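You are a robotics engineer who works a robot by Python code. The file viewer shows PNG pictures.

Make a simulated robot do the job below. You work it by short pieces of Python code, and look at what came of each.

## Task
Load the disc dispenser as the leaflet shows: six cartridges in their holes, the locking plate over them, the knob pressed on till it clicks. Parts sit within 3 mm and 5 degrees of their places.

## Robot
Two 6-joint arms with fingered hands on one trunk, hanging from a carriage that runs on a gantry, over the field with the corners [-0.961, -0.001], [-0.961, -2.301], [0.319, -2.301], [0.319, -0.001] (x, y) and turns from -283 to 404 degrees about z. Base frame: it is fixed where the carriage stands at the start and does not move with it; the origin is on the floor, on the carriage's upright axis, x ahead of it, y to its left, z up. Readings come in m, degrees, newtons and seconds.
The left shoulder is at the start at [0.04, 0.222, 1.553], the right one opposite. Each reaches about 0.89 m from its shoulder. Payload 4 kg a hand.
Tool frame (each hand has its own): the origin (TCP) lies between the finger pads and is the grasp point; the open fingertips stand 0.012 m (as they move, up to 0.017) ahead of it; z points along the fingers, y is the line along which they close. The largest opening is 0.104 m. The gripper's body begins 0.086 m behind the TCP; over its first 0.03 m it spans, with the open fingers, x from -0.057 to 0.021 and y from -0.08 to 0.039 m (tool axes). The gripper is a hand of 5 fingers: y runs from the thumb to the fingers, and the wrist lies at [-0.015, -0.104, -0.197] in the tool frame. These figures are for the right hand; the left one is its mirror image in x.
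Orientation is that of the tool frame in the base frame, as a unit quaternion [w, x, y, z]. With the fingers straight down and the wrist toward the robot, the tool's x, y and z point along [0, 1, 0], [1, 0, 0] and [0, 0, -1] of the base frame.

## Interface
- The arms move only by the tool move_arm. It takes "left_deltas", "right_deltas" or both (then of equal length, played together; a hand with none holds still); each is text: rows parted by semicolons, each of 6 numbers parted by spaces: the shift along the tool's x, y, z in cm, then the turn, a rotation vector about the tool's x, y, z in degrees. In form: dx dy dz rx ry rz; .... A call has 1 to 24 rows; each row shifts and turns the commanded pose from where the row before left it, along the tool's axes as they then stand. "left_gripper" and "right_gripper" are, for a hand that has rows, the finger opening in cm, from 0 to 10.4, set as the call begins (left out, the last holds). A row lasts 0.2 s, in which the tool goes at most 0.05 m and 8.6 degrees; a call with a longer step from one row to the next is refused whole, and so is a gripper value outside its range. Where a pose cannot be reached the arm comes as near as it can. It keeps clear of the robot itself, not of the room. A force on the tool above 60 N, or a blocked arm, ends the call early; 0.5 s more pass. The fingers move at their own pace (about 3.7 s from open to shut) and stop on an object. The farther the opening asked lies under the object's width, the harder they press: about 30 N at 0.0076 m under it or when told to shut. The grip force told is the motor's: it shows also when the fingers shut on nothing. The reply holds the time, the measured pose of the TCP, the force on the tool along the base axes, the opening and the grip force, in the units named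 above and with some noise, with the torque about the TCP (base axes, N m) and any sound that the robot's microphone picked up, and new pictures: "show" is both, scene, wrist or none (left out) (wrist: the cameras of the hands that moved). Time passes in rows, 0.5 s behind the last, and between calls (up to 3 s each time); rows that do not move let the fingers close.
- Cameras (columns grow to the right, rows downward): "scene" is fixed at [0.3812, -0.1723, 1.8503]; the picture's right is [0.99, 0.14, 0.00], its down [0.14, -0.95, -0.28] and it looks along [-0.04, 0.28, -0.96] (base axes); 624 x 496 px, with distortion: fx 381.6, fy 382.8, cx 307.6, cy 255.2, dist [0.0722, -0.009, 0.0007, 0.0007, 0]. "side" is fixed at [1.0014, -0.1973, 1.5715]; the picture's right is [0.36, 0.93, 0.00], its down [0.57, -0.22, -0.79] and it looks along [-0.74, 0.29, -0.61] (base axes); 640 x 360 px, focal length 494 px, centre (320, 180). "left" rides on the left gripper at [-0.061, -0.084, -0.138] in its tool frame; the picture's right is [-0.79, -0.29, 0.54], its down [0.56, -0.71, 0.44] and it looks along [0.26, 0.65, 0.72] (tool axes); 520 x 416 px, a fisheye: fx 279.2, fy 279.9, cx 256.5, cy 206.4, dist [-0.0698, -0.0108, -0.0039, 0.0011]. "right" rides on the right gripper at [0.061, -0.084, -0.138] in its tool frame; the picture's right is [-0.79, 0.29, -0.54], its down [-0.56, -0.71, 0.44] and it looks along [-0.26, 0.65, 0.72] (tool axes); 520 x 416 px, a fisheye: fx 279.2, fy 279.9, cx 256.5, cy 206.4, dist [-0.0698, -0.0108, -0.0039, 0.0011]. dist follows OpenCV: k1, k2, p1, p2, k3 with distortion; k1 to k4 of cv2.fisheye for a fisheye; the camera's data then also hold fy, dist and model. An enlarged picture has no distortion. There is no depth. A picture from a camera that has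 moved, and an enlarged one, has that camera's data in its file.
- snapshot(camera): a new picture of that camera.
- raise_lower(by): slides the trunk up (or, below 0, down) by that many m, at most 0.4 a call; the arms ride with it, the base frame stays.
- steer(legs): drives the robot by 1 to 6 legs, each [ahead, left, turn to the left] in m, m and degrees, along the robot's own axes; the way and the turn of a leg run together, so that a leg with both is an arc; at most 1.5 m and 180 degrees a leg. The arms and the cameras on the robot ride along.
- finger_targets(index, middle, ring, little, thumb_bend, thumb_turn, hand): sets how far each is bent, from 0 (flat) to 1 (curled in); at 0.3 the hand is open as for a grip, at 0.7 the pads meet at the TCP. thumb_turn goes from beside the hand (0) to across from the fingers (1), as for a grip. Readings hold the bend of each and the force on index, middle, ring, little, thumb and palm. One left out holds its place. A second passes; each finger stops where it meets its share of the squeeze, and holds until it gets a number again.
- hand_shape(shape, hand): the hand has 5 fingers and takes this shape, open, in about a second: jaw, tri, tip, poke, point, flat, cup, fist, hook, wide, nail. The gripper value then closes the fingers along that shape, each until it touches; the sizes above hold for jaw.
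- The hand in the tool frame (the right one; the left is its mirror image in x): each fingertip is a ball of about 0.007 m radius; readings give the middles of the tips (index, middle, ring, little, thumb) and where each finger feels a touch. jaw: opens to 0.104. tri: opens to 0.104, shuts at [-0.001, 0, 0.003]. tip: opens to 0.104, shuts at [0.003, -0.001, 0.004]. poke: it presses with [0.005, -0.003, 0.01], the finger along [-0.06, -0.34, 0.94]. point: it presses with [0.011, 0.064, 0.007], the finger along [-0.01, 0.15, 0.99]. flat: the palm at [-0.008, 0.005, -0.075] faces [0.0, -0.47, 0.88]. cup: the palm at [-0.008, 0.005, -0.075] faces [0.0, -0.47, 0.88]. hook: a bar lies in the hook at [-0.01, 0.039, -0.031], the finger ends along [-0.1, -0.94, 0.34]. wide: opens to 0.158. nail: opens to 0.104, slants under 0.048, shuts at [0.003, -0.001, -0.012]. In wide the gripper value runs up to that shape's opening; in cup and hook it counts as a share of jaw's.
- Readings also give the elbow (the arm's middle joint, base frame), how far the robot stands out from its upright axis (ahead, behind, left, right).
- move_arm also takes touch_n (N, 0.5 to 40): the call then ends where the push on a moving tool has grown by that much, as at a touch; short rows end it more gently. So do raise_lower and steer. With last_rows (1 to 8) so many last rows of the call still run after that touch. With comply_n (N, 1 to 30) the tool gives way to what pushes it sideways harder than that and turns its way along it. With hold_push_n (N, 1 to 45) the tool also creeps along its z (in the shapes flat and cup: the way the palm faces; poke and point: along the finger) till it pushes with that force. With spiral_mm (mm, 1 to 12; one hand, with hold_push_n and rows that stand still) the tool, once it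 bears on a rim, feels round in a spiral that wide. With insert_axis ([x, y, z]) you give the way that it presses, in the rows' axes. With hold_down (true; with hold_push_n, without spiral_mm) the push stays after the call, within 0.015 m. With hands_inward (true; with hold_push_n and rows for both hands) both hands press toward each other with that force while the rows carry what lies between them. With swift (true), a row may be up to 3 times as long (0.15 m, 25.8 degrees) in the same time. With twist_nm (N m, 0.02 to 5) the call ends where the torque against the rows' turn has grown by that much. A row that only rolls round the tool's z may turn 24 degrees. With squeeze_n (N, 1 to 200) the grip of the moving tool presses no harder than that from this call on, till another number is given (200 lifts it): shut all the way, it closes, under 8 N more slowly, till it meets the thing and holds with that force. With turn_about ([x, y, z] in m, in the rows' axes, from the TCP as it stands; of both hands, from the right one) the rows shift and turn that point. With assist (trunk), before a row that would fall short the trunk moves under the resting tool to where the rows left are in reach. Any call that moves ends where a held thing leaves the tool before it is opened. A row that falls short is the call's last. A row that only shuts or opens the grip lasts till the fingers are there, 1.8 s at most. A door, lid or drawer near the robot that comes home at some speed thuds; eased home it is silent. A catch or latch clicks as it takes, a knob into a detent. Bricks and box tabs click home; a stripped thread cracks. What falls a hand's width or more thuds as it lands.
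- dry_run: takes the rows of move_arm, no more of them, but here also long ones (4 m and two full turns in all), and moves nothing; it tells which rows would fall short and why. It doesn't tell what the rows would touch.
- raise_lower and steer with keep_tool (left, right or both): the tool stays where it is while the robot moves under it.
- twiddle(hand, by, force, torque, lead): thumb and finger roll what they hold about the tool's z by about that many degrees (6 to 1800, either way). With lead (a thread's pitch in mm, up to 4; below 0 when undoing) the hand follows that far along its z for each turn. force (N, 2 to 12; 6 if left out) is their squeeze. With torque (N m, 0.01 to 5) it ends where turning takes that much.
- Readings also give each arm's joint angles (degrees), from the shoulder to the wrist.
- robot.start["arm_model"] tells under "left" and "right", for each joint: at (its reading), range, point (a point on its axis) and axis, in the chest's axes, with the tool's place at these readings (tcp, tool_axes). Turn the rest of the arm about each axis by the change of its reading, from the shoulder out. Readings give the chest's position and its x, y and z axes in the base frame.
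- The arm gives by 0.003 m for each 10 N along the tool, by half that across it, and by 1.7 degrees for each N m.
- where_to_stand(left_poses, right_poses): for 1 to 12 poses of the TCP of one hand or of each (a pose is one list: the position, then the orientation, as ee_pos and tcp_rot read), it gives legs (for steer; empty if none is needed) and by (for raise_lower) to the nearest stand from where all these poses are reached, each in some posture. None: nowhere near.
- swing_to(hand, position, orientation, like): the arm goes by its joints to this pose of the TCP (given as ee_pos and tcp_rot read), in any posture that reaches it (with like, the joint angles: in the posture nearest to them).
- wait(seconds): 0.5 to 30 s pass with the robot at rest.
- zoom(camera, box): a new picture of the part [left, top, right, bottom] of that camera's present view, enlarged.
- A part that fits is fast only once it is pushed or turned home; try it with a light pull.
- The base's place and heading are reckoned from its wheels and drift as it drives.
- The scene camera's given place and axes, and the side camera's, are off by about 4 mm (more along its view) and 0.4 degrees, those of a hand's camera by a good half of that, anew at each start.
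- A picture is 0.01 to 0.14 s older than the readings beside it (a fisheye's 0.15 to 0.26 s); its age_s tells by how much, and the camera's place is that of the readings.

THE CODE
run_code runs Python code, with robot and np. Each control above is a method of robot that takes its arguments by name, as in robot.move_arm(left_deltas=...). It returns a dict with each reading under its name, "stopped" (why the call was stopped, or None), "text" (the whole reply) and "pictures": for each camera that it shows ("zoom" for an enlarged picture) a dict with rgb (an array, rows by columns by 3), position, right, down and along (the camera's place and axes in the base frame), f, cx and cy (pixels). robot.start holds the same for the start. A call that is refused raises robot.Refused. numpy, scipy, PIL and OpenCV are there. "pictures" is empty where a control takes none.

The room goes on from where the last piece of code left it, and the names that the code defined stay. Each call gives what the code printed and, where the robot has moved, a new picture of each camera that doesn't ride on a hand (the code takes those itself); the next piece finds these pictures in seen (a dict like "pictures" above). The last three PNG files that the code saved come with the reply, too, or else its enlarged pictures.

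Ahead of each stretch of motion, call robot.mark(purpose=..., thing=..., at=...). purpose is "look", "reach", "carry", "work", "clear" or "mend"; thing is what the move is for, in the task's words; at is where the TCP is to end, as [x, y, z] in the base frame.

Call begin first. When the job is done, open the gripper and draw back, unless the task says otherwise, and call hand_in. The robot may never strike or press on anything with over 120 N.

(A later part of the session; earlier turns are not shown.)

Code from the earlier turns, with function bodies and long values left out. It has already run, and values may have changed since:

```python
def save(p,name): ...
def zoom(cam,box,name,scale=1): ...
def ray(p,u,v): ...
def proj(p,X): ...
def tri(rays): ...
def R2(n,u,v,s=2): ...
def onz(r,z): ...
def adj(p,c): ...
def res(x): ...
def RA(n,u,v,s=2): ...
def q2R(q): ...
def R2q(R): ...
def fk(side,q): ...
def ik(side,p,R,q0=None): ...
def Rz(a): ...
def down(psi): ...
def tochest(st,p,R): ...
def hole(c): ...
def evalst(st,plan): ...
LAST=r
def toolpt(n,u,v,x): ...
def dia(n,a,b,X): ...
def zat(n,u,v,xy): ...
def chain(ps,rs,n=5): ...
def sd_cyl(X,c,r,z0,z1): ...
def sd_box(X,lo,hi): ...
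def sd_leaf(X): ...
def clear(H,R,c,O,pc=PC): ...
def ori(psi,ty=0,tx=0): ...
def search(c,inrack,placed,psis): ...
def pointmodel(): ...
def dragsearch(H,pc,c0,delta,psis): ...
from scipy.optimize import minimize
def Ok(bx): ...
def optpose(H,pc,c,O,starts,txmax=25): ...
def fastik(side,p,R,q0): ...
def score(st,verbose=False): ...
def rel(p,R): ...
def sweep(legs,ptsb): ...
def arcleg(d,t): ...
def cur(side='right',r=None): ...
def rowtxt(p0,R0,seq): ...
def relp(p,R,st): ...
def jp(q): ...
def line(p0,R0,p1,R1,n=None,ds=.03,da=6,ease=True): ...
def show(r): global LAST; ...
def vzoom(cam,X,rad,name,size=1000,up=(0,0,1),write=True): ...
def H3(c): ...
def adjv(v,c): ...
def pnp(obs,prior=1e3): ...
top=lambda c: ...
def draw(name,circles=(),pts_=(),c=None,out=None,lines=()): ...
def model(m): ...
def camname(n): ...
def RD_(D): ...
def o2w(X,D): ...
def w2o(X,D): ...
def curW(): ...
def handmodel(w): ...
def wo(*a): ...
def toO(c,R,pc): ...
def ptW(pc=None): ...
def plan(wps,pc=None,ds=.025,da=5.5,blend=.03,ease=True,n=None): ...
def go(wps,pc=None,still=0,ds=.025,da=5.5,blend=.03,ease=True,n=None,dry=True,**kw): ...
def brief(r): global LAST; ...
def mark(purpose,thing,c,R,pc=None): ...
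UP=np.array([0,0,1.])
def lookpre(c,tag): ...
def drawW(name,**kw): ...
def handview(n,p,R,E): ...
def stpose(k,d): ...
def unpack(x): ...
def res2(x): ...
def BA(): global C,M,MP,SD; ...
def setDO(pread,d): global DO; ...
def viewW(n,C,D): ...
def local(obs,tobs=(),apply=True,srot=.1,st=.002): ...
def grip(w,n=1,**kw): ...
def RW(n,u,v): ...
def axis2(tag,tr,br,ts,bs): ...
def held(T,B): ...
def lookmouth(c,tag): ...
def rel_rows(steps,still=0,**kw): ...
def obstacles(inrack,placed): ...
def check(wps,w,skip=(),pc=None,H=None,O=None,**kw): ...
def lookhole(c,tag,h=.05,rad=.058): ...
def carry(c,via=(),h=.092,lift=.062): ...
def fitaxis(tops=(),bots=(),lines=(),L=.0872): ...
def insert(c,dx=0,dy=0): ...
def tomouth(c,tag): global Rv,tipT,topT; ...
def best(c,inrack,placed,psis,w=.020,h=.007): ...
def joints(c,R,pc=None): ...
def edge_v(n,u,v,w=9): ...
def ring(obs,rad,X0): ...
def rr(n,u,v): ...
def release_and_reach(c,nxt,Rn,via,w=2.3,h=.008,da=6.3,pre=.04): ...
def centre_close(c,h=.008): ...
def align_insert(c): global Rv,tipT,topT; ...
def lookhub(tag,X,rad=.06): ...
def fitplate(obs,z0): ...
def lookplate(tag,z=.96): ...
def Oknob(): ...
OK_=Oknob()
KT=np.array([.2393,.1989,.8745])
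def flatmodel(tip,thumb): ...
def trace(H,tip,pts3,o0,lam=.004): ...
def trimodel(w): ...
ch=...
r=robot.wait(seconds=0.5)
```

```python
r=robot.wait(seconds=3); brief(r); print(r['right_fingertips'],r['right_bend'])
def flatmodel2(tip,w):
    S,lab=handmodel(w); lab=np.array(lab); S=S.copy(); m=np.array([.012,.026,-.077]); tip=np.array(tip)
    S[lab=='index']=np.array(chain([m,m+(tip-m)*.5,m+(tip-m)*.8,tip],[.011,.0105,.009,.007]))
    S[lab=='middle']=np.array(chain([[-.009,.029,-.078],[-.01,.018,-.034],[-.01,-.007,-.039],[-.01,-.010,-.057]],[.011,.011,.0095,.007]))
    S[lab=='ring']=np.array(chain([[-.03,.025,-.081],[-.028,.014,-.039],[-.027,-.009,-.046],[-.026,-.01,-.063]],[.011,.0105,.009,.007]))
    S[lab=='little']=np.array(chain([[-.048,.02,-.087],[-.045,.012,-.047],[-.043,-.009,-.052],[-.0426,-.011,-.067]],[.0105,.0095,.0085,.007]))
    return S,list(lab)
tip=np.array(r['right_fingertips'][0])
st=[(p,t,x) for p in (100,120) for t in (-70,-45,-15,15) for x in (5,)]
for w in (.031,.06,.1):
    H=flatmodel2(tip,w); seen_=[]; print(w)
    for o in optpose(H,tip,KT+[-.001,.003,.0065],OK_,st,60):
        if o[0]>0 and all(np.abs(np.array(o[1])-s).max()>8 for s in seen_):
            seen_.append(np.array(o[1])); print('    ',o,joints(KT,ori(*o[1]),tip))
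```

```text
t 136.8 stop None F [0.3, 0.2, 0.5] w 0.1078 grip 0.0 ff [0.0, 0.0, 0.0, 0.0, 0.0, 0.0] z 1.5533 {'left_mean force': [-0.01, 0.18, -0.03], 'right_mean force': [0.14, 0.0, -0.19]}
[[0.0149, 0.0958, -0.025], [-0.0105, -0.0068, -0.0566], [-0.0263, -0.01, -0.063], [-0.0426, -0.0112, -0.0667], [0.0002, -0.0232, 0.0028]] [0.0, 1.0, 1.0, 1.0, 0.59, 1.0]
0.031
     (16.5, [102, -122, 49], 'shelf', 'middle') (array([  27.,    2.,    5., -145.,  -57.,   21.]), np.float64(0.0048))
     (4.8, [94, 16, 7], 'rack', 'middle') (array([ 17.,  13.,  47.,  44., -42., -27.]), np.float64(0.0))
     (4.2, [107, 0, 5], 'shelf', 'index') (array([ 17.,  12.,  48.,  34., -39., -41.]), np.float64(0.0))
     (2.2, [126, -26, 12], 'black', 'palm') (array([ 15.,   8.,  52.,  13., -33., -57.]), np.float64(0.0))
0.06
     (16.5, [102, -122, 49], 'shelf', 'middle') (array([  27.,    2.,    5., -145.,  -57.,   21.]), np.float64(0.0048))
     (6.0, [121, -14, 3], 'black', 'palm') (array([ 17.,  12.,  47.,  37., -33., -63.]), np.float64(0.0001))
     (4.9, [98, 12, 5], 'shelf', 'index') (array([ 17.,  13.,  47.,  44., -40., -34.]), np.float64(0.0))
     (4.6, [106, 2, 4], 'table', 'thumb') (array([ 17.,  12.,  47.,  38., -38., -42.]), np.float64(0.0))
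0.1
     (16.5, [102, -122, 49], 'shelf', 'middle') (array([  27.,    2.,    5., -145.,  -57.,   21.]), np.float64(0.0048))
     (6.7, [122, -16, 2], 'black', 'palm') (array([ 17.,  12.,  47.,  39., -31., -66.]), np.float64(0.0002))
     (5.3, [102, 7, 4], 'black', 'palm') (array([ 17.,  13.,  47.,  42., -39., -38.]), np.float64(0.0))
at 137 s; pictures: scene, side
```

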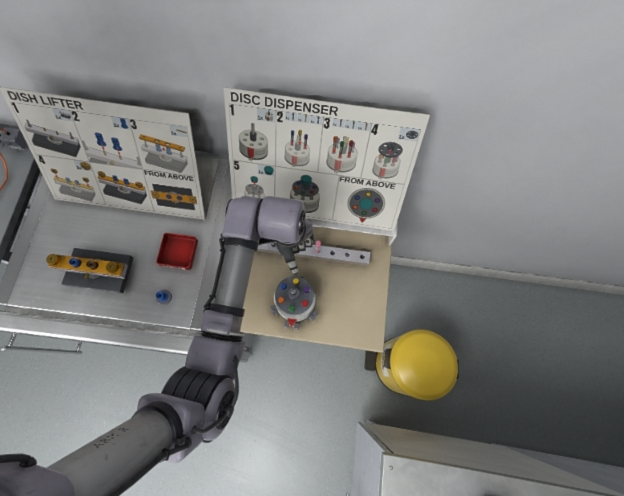

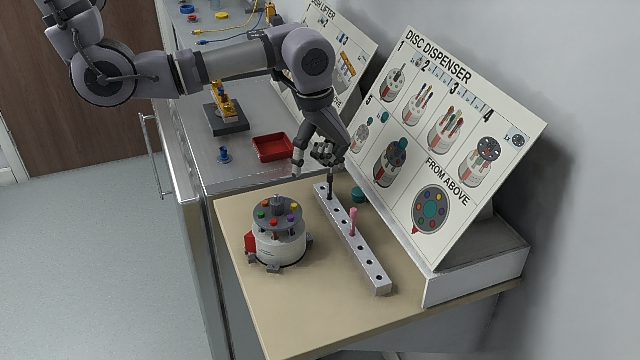

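```python
H=flatmodel2(tip,.031)
def allclear(H,R,c,pc,O=None):
    S,lab=H; X=(S[:,:3]-pc)@R.T+c; out=[]
    for k,f in (O or OK_).items():
        d=f(X)-S[:,3]; i=d.argmin(); out.append((round(float(d[i])*1000,1),k,str(lab[i])))
    return [o for o in sorted(out) if o[0]<25]
for o in ((107,0,5),(104,3,6),(100,9,6)):
    for off in ([0,0,.0065],[-.001,.003,.0065]): print(o,off,allclear(H,ori(*o),KT+off,tip))
p,R=curW(); S=H[0]
vzoom('side',ch+[-.01,.04,.06],.15,'k0s'); vzoom('right',np.array([.26,.15,.96]),.12,'k0r'); vzoom('scene',ch+[-.01,.04,.06],.15,'k0c',up=(0,1,0))
for n in('k0s','k0c'): drawW(n,pts_=[(p+R@s[:3],s[3]) for s in S])
drawW('k0r',pts_=[(p+R@s[:3],s[3]) for s,l in zip(S,H[1]) if l in('index',)]+[(p+R@s[:3],s[3]) for s in S[75:81]],circles=[(KT,.016),(M['black'],.006),(M['blue_h'],.0067),(M['yellow_h'],.0067),(M['red_h'],.0067)])
```

```text
(107, 0, 5) [0, 0, 0.0065] [(4.3, 'black', 'palm'), (4.5, 'table', 'thumb'), (5.7, 'shelf', 'index'), (9.7, 'rack', 'middle'), (21.3, 'leaf', 'index'), (22.4, 'pink', 'palm')]
(107, 0, 5) [-0.001, 0.003, 0.0065] [(4.2, 'shelf', 'index'), (4.5, 'black', 'palm'), (4.5, 'table', 'thumb'), (9.7, 'rack', 'middle'), (19.5, 'leaf', 'index'), (23.4, 'pink', 'palm')]
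(104, 3, 6) [0, 0, 0.0065] [(4.0, 'black', 'index'), (5.2, 'shelf', 'index'), (5.8, 'table', 'thumb'), (9.8, 'rack', 'middle'), (20.8, 'leaf', 'index'), (21.9, 'pink', 'palm')]
(104, 3, 6) [-0.001, 0.003, 0.0065] [(3.6, 'shelf', 'index'), (4.3, 'black', 'palm'), (5.8, 'table', 'thumb'), (9.8, 'rack', 'middle'), (18.9, 'leaf', 'index'), (22.8, 'pink', 'palm')]
(100, 9, 6) [0, 0, 0.0065] [(4.6, 'black', 'index'), (4.6, 'table', 'thumb'), (5.7, 'shelf', 'index'), (7.1, 'rack', 'middle'), (17.7, 'pink', 'palm'), (20.7, 'caps', 'wrist'), (21.2, 'spindle', 'wrist'), (21.3, 'leaf', 'index'), (23.8, 'plate', 'wrist')]
(100, 9, 6) [-0.001, 0.003, 0.0065] [(4.1, 'shelf', 'index'), (4.6, 'table', 'thumb'), (5.1, 'black', 'palm'), (7.1, 'rack', 'middle'), (18.3, 'pink', 'palm'), (19.5, 'leaf', 'index'), (23.0, 'caps', 'wrist'), (23.2, 'spindle', 'wrist')]
at 137 s; pictures: k0s.png, k0c.png, k0r.png
```

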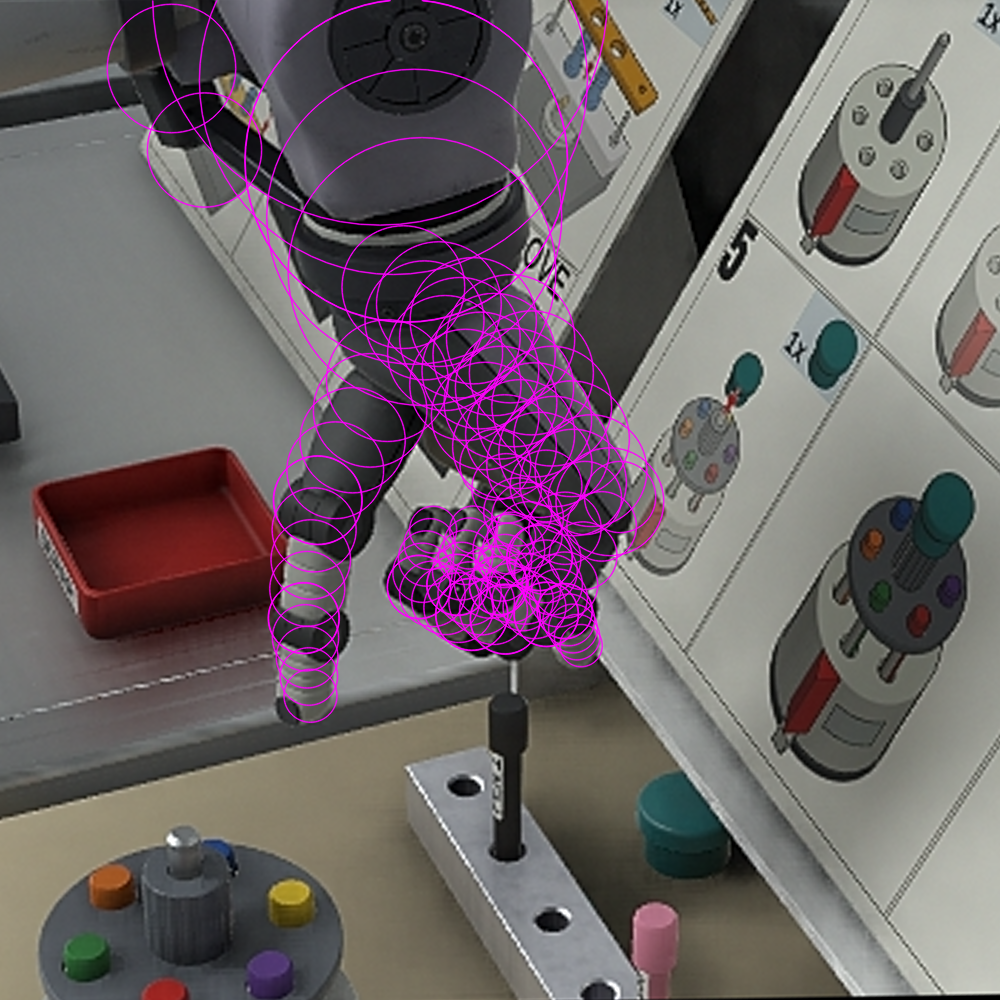

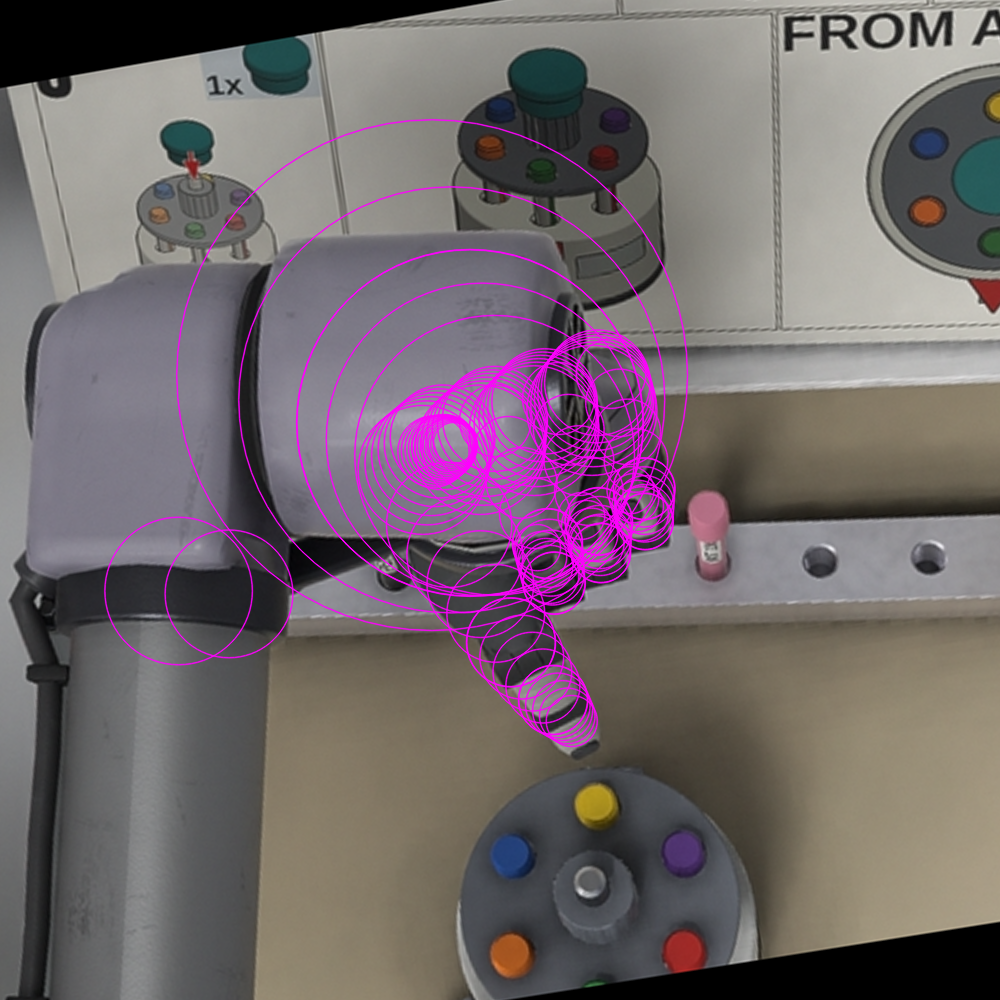

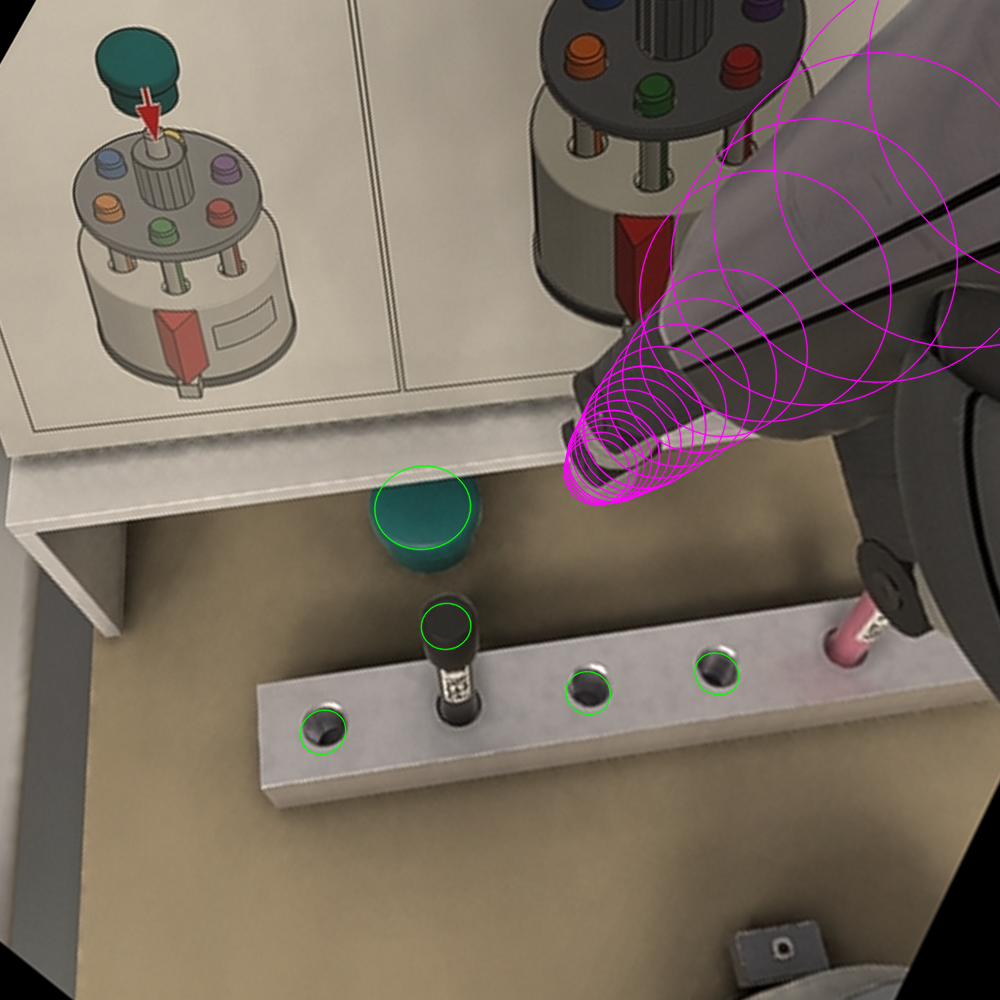

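```python
local([('k0r',325,726,'blue_h'),('k0r',590,685,'yellow_h'),('k0r',719,668,'red_h'),('k0r',448,620,'black'),('k0r',8,523,'shelf_fl'),('k0r',262,788,'rack_fl')],srot=.15)
tip=np.array([.0149,.0963,-.026]); S,lab=flatmodel2(tip,.031); m=np.array([.013,.0285,-.080])
S[np.array(lab)=='index']=np.array(chain([m,m+(tip-m)*.5,m+(tip-m)*.8,tip],[.011,.0105,.009,.007])); H=(S,lab)
print(optpose(H,tip,KT+[0,.001,.0065],OK_,[(107,0,5),(100,10,5),(112,-5,5)],60))
for o in ((107,0,5),(108,1,4),(110,-1,5),(104,6,5)): print(o,allclear(H,ori(*o),KT+[0,.001,.0065],tip)[:5])
wps=[(np.array([.275,.155,.905]),ori(104,-2,27)),(np.array([.258,.178,.8875]),ori(107,1,13)),(KT+[.003,-.005,.011],ori(108,1,5))]
for c,R in plan(wps,tip,blend=.012,n=16): print(c,allclear(H,R,c,tip)[:3],joints(c,R,tip)[0])
```

```text
local shift mm [-0.7322 -1.4387 -0.5612] deg [-0.0567  0.0062  0.0724] res [ 0.2 -0.4  0.1  1.1 -0.1 -0.1  0.4 -0.9 -0.2  1.1 -0.5 -0.4]
offset now [-4.5832 -0.9574 -1.5248] [-0.0406  0.0965  0.3981]
[(4.6, [115, -9, 4], 'shelf', 'index'), (4.3, [113, -7, 4], 'table', 'thumb'), (3.8, [99, 10, 6], 'table', 'thumb')]
(107, 0, 5) [(3.5, 'table', 'thumb'), (3.9, 'shelf', 'index'), (4.4, 'black', 'palm'), (8.8, 'rack', 'middle'), (19.5, 'leaf', 'index')]
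(108, 1, 4) [(1.1, 'table', 'thumb'), (4.5, 'shelf', 'index'), (6.2, 'black', 'index'), (7.0, 'rack', 'middle'), (17.9, 'pink', 'palm')]
(110, -1, 5) [(3.7, 'shelf', 'index'), (3.8, 'table', 'thumb'), (6.8, 'black', 'index'), (9.2, 'rack', 'middle'), (18.6, 'pink', 'little')]
(104, 6, 5) [(2.1, 'table', 'thumb'), (4.0, 'shelf', 'index'), (6.2, 'rack', 'middle'), (6.6, 'black', 'palm'), (15.7, 'pink', 'palm')]
[0.276  0.1383 0.9819] [] [ 12.  13.  84.   9. -89. -19.]
[0.2759 0.1401 0.9738] [] [ 12.  13.  82.   9. -87. -19.]
[0.2758 0.1422 0.9639] [] [ 12.  13.  80.  10. -84. -19.]
[0.2756 0.1447 0.9523] [(24.4, 'caps', 'thumb')] [ 12.  13.  77.  11. -82. -20.]
[0.2754 0.1475 0.9395] [(11.7, 'caps', 'thumb'), (19.6, 'plate', 'thumb'), (24.0, 'black', 'index')] [ 13.  13.  74.  12. -79. -20.]
[0.2753 0.1505 0.9256] [(4.7, 'caps', 'thumb'), (5.0, 'plate', 'thumb'), (20.4, 'shelf', 'index')] [ 13.  13.  71.  13. -75. -21.]
[0.2749 0.1538 0.9117] [(-0.2, 'plate', 'thumb'), (5.4, 'caps', 'thumb'), (19.4, 'shelf', 'index')] [ 14.  13.  66.  14. -72. -22.]
[0.2727 0.1581 0.9028] [(0.6, 'plate', 'thumb'), (6.3, 'caps', 'thumb'), (9.1, 'body', 'thumb')] [ 15.  13.  64.  16. -68. -23.]
[0.2688 0.1634 0.8986] [(2.6, 'plate', 'thumb'), (4.5, 'body', 'thumb'), (8.1, 'pink', 'little')] [ 14.  13.  63.  19. -63. -25.]
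[0.265  0.1686 0.8947] [(6.0, 'pink', 'little'), (6.4, 'plate', 'thumb'), (6.5, 'body', 'thumb')] [ 14.  13.  61.  22. -59. -27.]
[0.2613 0.1735 0.8909] [(5.3, 'pink', 'little'), (7.6, 'body', 'thumb'), (9.3, 'plate', 'thumb')] [ 14.  13.  59.  25. -55. -29.]
[0.2573 0.1784 0.8881] [(7.4, 'pink', 'little'), (9.7, 'body', 'thumb'), (10.8, 'shelf', 'index')] [ 14.  14.  57.  28. -52. -32.]
[0.2527 0.1833 0.8868] [(9.1, 'shelf', 'index'), (11.0, 'pink', 'little'), (12.3, 'black', 'index')] [ 14.  13.  56.  30. -48. -34.]
[0.2484 0.1878 0.8863] [(7.0, 'shelf', 'index'), (9.9, 'black', 'index'), (14.2, 'pink', 'little')] [ 15.  13.  55.  32. -46. -37.]
[0.2448 0.1913 0.8858] [(5.6, 'shelf', 'index'), (8.3, 'black', 'index'), (10.8, 'table', 'thumb')] [ 15.  13.  53.  34. -44. -39.]
[0.2423 0.1939 0.8855] [(5.0, 'shelf', 'index'), (6.6, 'black', 'index'), (7.8, 'table', 'thumb')] [ 15.  13.  52.  36. -42. -41.]
at 137 s; pictures: none, as the robot has not moved
```

```python
OC=np.array([113,-6,4.6]); CC=KT+[0,.001,.0065]
cS,RS=ptW(tip); oS=np.array([103,-7,32.])
def seg(a,oa,b,ob,ts): return [clear(H,ori(*(oa+(ob-oa)*t)),a+(b-a)*t,OK_,tip)[0]*1000 for t in ts]
cE=KT+[.003,-.005,.011]
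def fo(x):
    w=x[:3]/1000; o=x[3:]; d=seg(cS,oS,w,o,(.4,.6,.75,.9,1))+seg(w,o,cE,OC,(.2,.4))+[v+3 for v in seg(w,o,cE,OC,(.6,))]+[v+5 for v in seg(w,o,cE,OC,(.8,))]
    return -min(d)
x0=np.array([262,168,900,110,-8,20.]); s=minimize(fo,x0,method='Nelder-Mead',options=dict(initial_simplex=x0+np.r_[np.zeros((1,6)),np.eye(6)*5],maxfev=700)); print(s.x,-s.fun); XW=s.x
wps=[(XW[:3]/1000,ori(*XW[3:])),(cE,ori(*OC))]
for c,R in plan(wps,tip,blend=.012,n=14): print(c,allclear(H,R,c,tip)[:3])
for end in ([.265,.167],[.272,.168],[.28,.170]):
    e=np.r_[end,CC[2]]; f=lambda o:-min(seg(CC,OC,e,o,(.5,.75,1))+[v+3 for v in seg(CC,OC,e,o,(.25,))])+.002*((o-OC)**2).sum()
    s=minimize(f,[112,-12,18],method='Nelder-Mead',options=dict(initial_simplex=np.array([112,-12,18])+np.r_[np.zeros((1,3)),np.eye(3)*5],maxfev=300)); print(end,s.x,np.round(seg(CC,OC,e,s.x,np.linspace(0,1,7)),1),allclear(H,ori(*s.x),e,tip)[:3])
```

```text
[326.1551  65.6946 919.2481 163.4112 -42.5652 105.2634] 18.109221756176886
[0.28   0.1315 0.9824] []
[0.2855 0.1236 0.9748] []
[0.2924 0.1138 0.9654] []
[0.3004 0.1024 0.9544] []
[0.3092 0.0898 0.9424] []
[0.3186 0.0765 0.9296] []
[0.3229 0.0706 0.918 ] [(20.3, 'black', 'palm'), (23.9, 'plate', 'index'), (24.6, 'body', 'index')]
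[0.308  0.0934 0.912 ] []
[0.2935 0.1155 0.9061] [(23.1, 'rack', 'index')]
[0.2799 0.1364 0.9006] [(15.9, 'black', 'index'), (17.6, 'rack', 'index')]
[0.2675 0.1553 0.8957] [(11.6, 'black', 'index'), (16.5, 'rack', 'index'), (23.0, 'shelf', 'index')]
[0.2569 0.1716 0.8914] [(10.0, 'black', 'index'), (12.9, 'shelf', 'index'), (15.6, 'pink', 'little')]
[0.2483 0.1847 0.8879] [(7.3, 'pink', 'little'), (7.5, 'shelf', 'index'), (7.9, 'black', 'index')]
[0.2423 0.1939 0.8855] [(5.4, 'black', 'index'), (5.4, 'shelf', 'index'), (8.8, 'table', 'thumb')]
[0.265, 0.167] [106.1576  -6.2985  29.0958] [ 4.2  4.9  6.6  8.7  9.9 10.3  8.7] [(8.7, 'pink', 'little'), (12.9, 'body', 'thumb'), (13.9, 'black', 'index')]
[0.272, 0.168] [99.7474 -7.3998 27.761 ] [ 4.2  5.1  6.9  8.9 10.6 10.   8.9] [(8.9, 'pink', 'little'), (9.0, 'body', 'thumb'), (10.6, 'plate', 'thumb')]
[0.28, 0.17] [106.2151 -21.9454  27.6878] [ 4.2  5.1  7.   9.1  9.2  8.9 10.6] [(10.6, 'pink', 'little'), (15.6, 'black', 'index'), (16.6, 'shelf', 'index')]
at 137 s; pictures: none, as the robot has not moved
```

```python
wps=[(np.array([.270,.158,.935]),ori(105,-9,32)),(np.array([.266,.166,.890]),ori(106,-9,29)),(cE,ori(*OC))]
seq=plan(wps,tip,blend=.012,ds=.012,da=3.5); print(len(seq))
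for c,R in seq: print(c,allclear(H,R,c,tip)[:3])
if check(wps,0,pc=tip,H=H,O=OK_,blend=.012,ds=.012,da=3.5)>.004:
    go(wps[:2],pc=tip,blend=.012,ds=.014,still=1)
    p,R=curW()
    def lookk(tag):
        p,R=curW()
        vzoom('right',w2o([.255,.17,.90],DO),.075,tag+'r'); vzoom('side',np.array([.28,.13,.91]),.10,tag+'s')
        drawW(tag+'r',pts_=[(p+R@tip,.007)],circles=[(KT,.016),(M['black'],.006),(M['blue_h'],.0067),(M['yellow_h'],.0067)]); drawW(tag+'s',pts_=[(p+R@tip,.007),(p+R@np.array(LAST['right_fingertips'][4]),.0078)],circles=[(KT,.016)])
    lookk('k1')
```

```text
16
[0.2754 0.1393 0.9821] []
[0.2745 0.1424 0.9744] []
[0.2734 0.1462 0.9648] []
[0.2722 0.1506 0.9537] []
[0.2707 0.1554 0.9413] [(18.7, 'shelf', 'index'), (24.5, 'black', 'index')]
[0.2694 0.1592 0.9277] [(11.7, 'shelf', 'index'), (20.5, 'caps', 'thumb'), (21.2, 'plate', 'thumb')]
[0.268  0.1619 0.913 ] [(11.1, 'shelf', 'index'), (14.1, 'plate', 'thumb'), (18.2, 'black', 'index')]
[0.2666 0.1646 0.8982] [(12.7, 'shelf', 'index'), (14.2, 'plate', 'thumb'), (14.8, 'black', 'index')]
[0.2639 0.1684 0.8901] [(12.7, 'black', 'index'), (13.1, 'shelf', 'index'), (13.3, 'pink', 'little')]
[0.2599 0.1732 0.8888] [(10.9, 'shelf', 'index'), (11.2, 'black', 'index'), (11.6, 'pink', 'little')]
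[0.256  0.1778 0.8881] [(9.0, 'shelf', 'index'), (10.3, 'black', 'index'), (11.7, 'pink', 'little')]
[0.2523 0.1821 0.8874] [(7.7, 'shelf', 'index'), (8.6, 'black', 'index'), (12.2, 'pink', 'little')]
[0.2491 0.1859 0.8868] [(6.6, 'shelf', 'index'), (7.3, 'black', 'index'), (12.8, 'pink', 'little')]
[0.2462 0.1893 0.8862] [(5.7, 'shelf', 'index'), (6.9, 'black', 'index'), (13.3, 'pink', 'little')]
[0.2439 0.192  0.8858] [(5.4, 'shelf', 'index'), (6.1, 'black', 'index'), (12.8, 'table', 'thumb')]
[0.2423 0.1939 0.8855] [(5.4, 'black', 'index'), (5.4, 'shelf', 'index'), (8.8, 'table', 'thumb')]
min clearance 5.4 mm at 57/60 ('shelf', np.str_('index')) end 5.4
t 138.8 stop None F [-0.2, -0.6, -1.0] w 0.1078 grip 0.0 ff [0.1, 0.0, 0.0, 0.0, 0.0, 0.1] z 1.5533 {}
   at [0.2632 0.1664 0.8902] err mm [-2.8  0.4  0.2] deg [-0.1  -0.34  0.16]
at 139 s; pictures: scene, side, k1r.png, k1s.png
```

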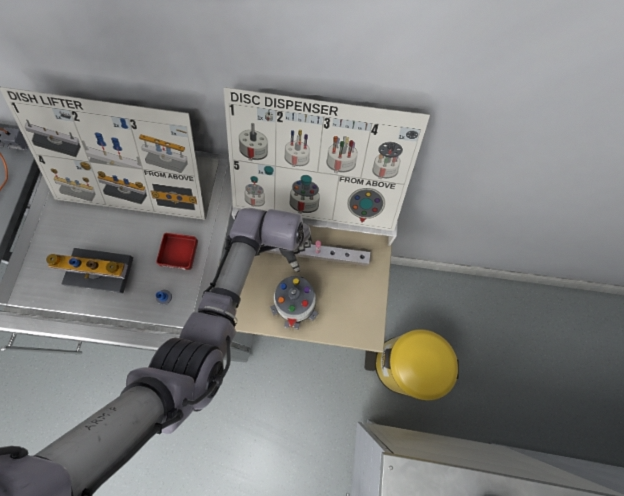

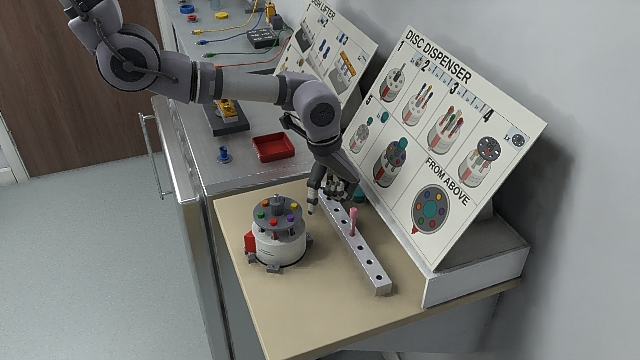

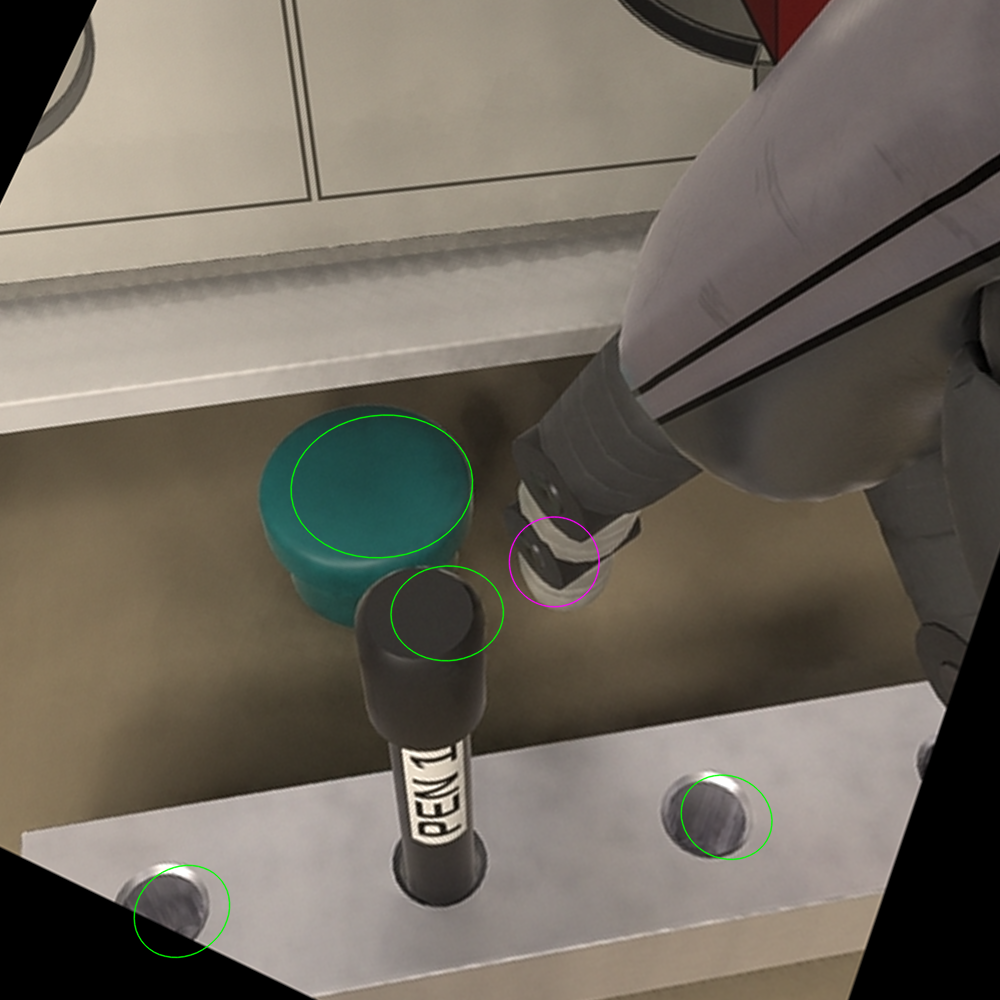

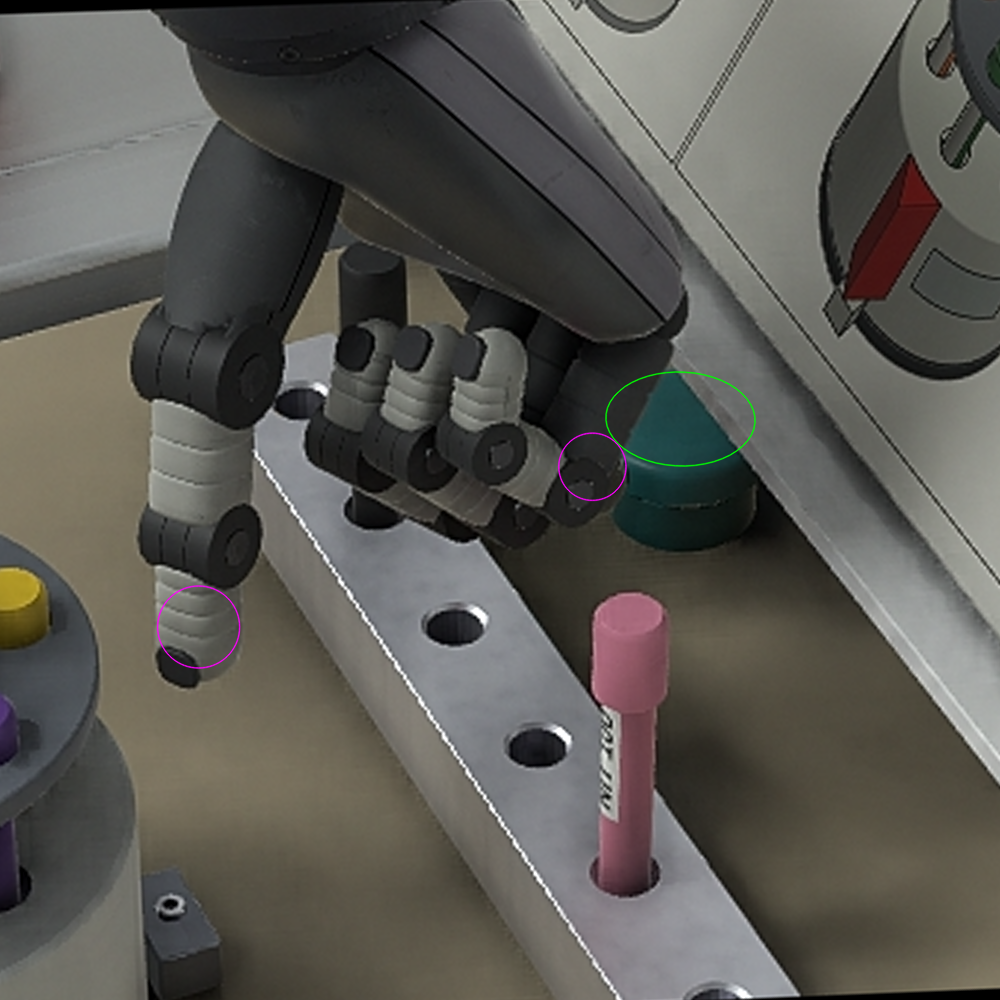

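```python
FT=np.array(LAST['right_fingertips'])
local([('k1r',421,612,'black'),('k1r',707,813,'yellow_h'),('k1r',440,866,'black_h'),('k1r',163,906,'blue_h')],[('k1s',199,640,FT[4])],srot=.15)
print(ptW(tip)[0], onz(RW('k1r',367,482),.8745))
seq=plan([(cE,ori(*OC))],tip,n=9)+[(KT+np.array(o),ori(*OC)) for o in ([.001,-.001,.0085],[0,.0005,.007],[0,.001,.006],[0,.001,.005],[0,.001,.004],[0,.001,.003])]
r=robot.move_arm(right_deltas=rowtxt(*cur(),[toO(x,R,tip) for x,R in seq]),touch_n=2); brief(r); print((ptW(tip)[0]-KT)*1000,r['right_fingertips'][0],r['right_torque'])
lookk('k2')
```

```text
local shift mm [ 2.7821 -0.7673  0.2661] deg [-0.0212  0.0081  0.0236] res [-0.2 -0.4 -0.   1.6  0.5 -3.2 -0.2  2.   0.4 -1. ]
offset now [-2.1885 -1.8401 -1.2703] [-0.0618  0.1047  0.4217]
[0.2659 0.1656 0.8904] [0.2395 0.1991 0.8745]
t 142.5 stop stopped in row 12 (right hand): the force on the tool changed by as much as was asked; the commanded pose now lies on the row's line, as far along as the tool got F [1.5, 0.6, 1.7] w 0.1078 grip 1.5 ff [1.9, 0.0, 0.0, 0.1, 0.0, 0.0] z 1.5533 {'right_touch': [[0.0162, 0.0958, -0.0198], None, None, None, None], 'stopped in row 12 (right hand)': "the force on the tool changed by as much as was asked; the commanded pose now lies on the row's line, as far along as the tool got"}
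[2.7571 0.1718 8.6418] [0.0154, 0.096, -0.0241] [0.15, 0.13, 0.01]
at 142 s; pictures: scene, side, k2r.png, k2s.png
```

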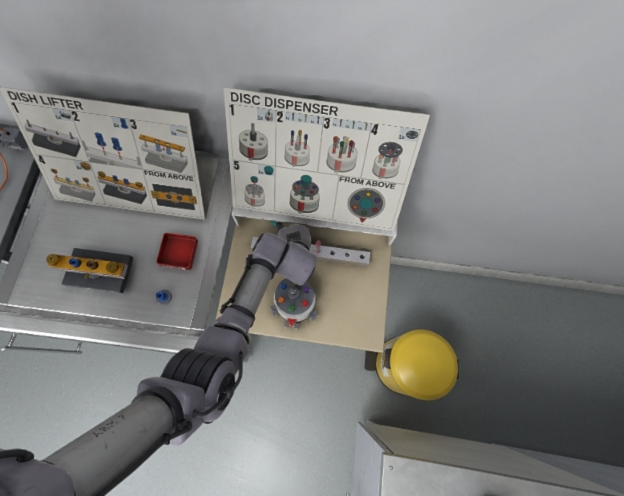

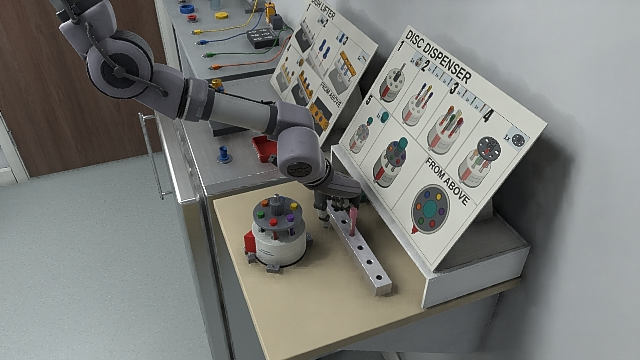

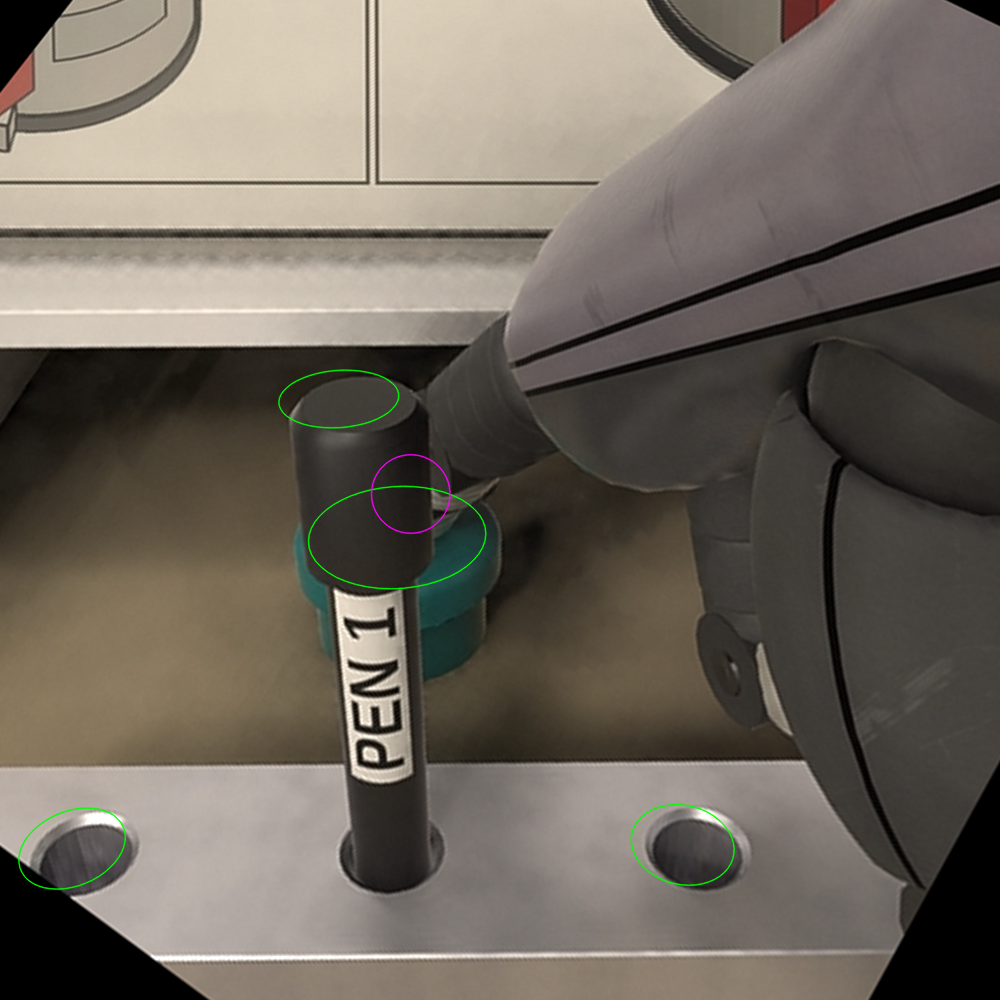

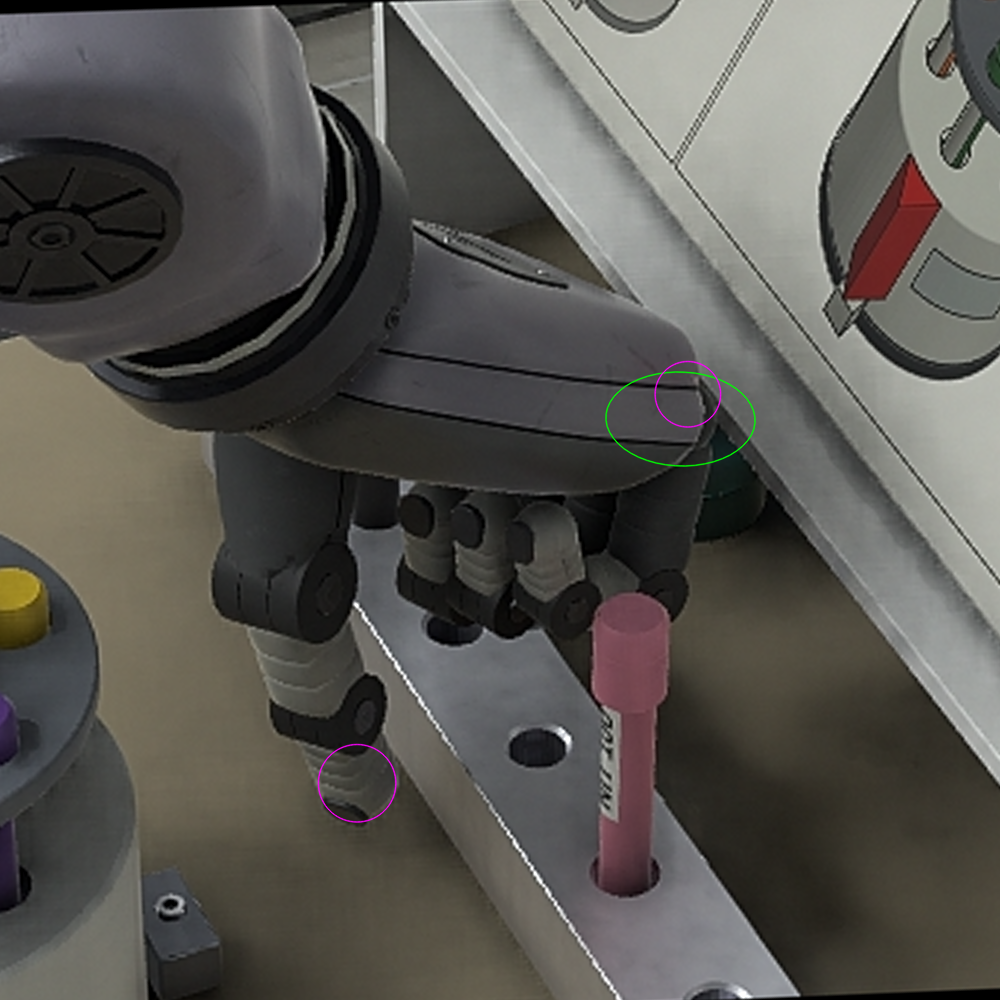

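```python
local([('k2r',357,405,'black'),('k2r',696,847,'yellow_h'),('k2r',391,851,'black_h'),('k2r',84,853,'blue_h')],[('k2s',353,780,FT[4])],srot=.15)
tipR=np.array([.0152,.096,-.0245]); c0,R0_=ptW(tipR); print(c0)
cEnd=np.r_[.274,.1665,c0[2]]; REnd=ori(104,-13,28)
seq=plan([(cEnd,REnd)],tipR,n=12,ease=False)
for c,R in seq[::2]+seq[-1:]: print(c,allclear(H,R,c,tipR)[:3])
mark('work','knob',cEnd,REnd,tipR)
ax=[round(float(v),3) for v in seq[1][1].T@(-UP)]
r=robot.move_arm(right_deltas=rowtxt(*cur(),[toO(x,R,tipR) for x,R in seq[:4]]),hold_push_n=2.5,insert_axis=ax); brief(r); print(ptW(tipR)[0],r['right_fingertips'][0])
lookk('k3')
```

```text
local shift mm [-1.7299  0.3732  0.4774] deg [-0.0279 -0.021  -0.1024] res [-0.5 -0.5 -0.2  0.9 -0.1 -0.3  0.8 -0.2  0.6 -1.1]
offset now [-4.2835 -1.6247 -0.8073] [-0.0898  0.0838  0.3192]
[0.2405 0.1991 0.8821]
[0.2433 0.1964 0.8821] [(3.3, 'shelf', 'index'), (6.4, 'black', 'index'), (10.1, 'table', 'thumb')]
[0.2489 0.191  0.8821] [(5.2, 'shelf', 'index'), (8.1, 'black', 'index'), (12.5, 'pink', 'little')]
[0.2545 0.1855 0.8821] [(7.0, 'shelf', 'index'), (9.7, 'black', 'index'), (11.2, 'pink', 'little')]
[0.26   0.1801 0.8821] [(9.3, 'shelf', 'index'), (9.7, 'pink', 'little'), (11.0, 'black', 'index')]
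[0.2656 0.1747 0.8821] [(8.2, 'pink', 'little'), (12.1, 'shelf', 'index'), (12.8, 'black', 'index')]
[0.2712 0.1692 0.8821] [(7.9, 'pink', 'little'), (13.8, 'plate', 'thumb'), (14.2, 'body', 'thumb')]
[0.274  0.1665 0.8821] [(8.6, 'pink', 'little'), (12.4, 'plate', 'thumb'), (12.8, 'body', 'thumb')]
t 143.8 stop None F [0.3, 1.1, 1.2] w 0.1165 grip 0.4 ff [0.5, 0.0, 0.0, 0.0, 0.0, 0.1] z 1.5533 {'right_touch': [[0.0173, 0.1042, -0.0281], None, None, None, None]}
[0.2505 0.1884 0.8762] [0.0162, 0.1034, -0.0325]
at 144 s; pictures: scene, side, k3r.png, k3s.png
```

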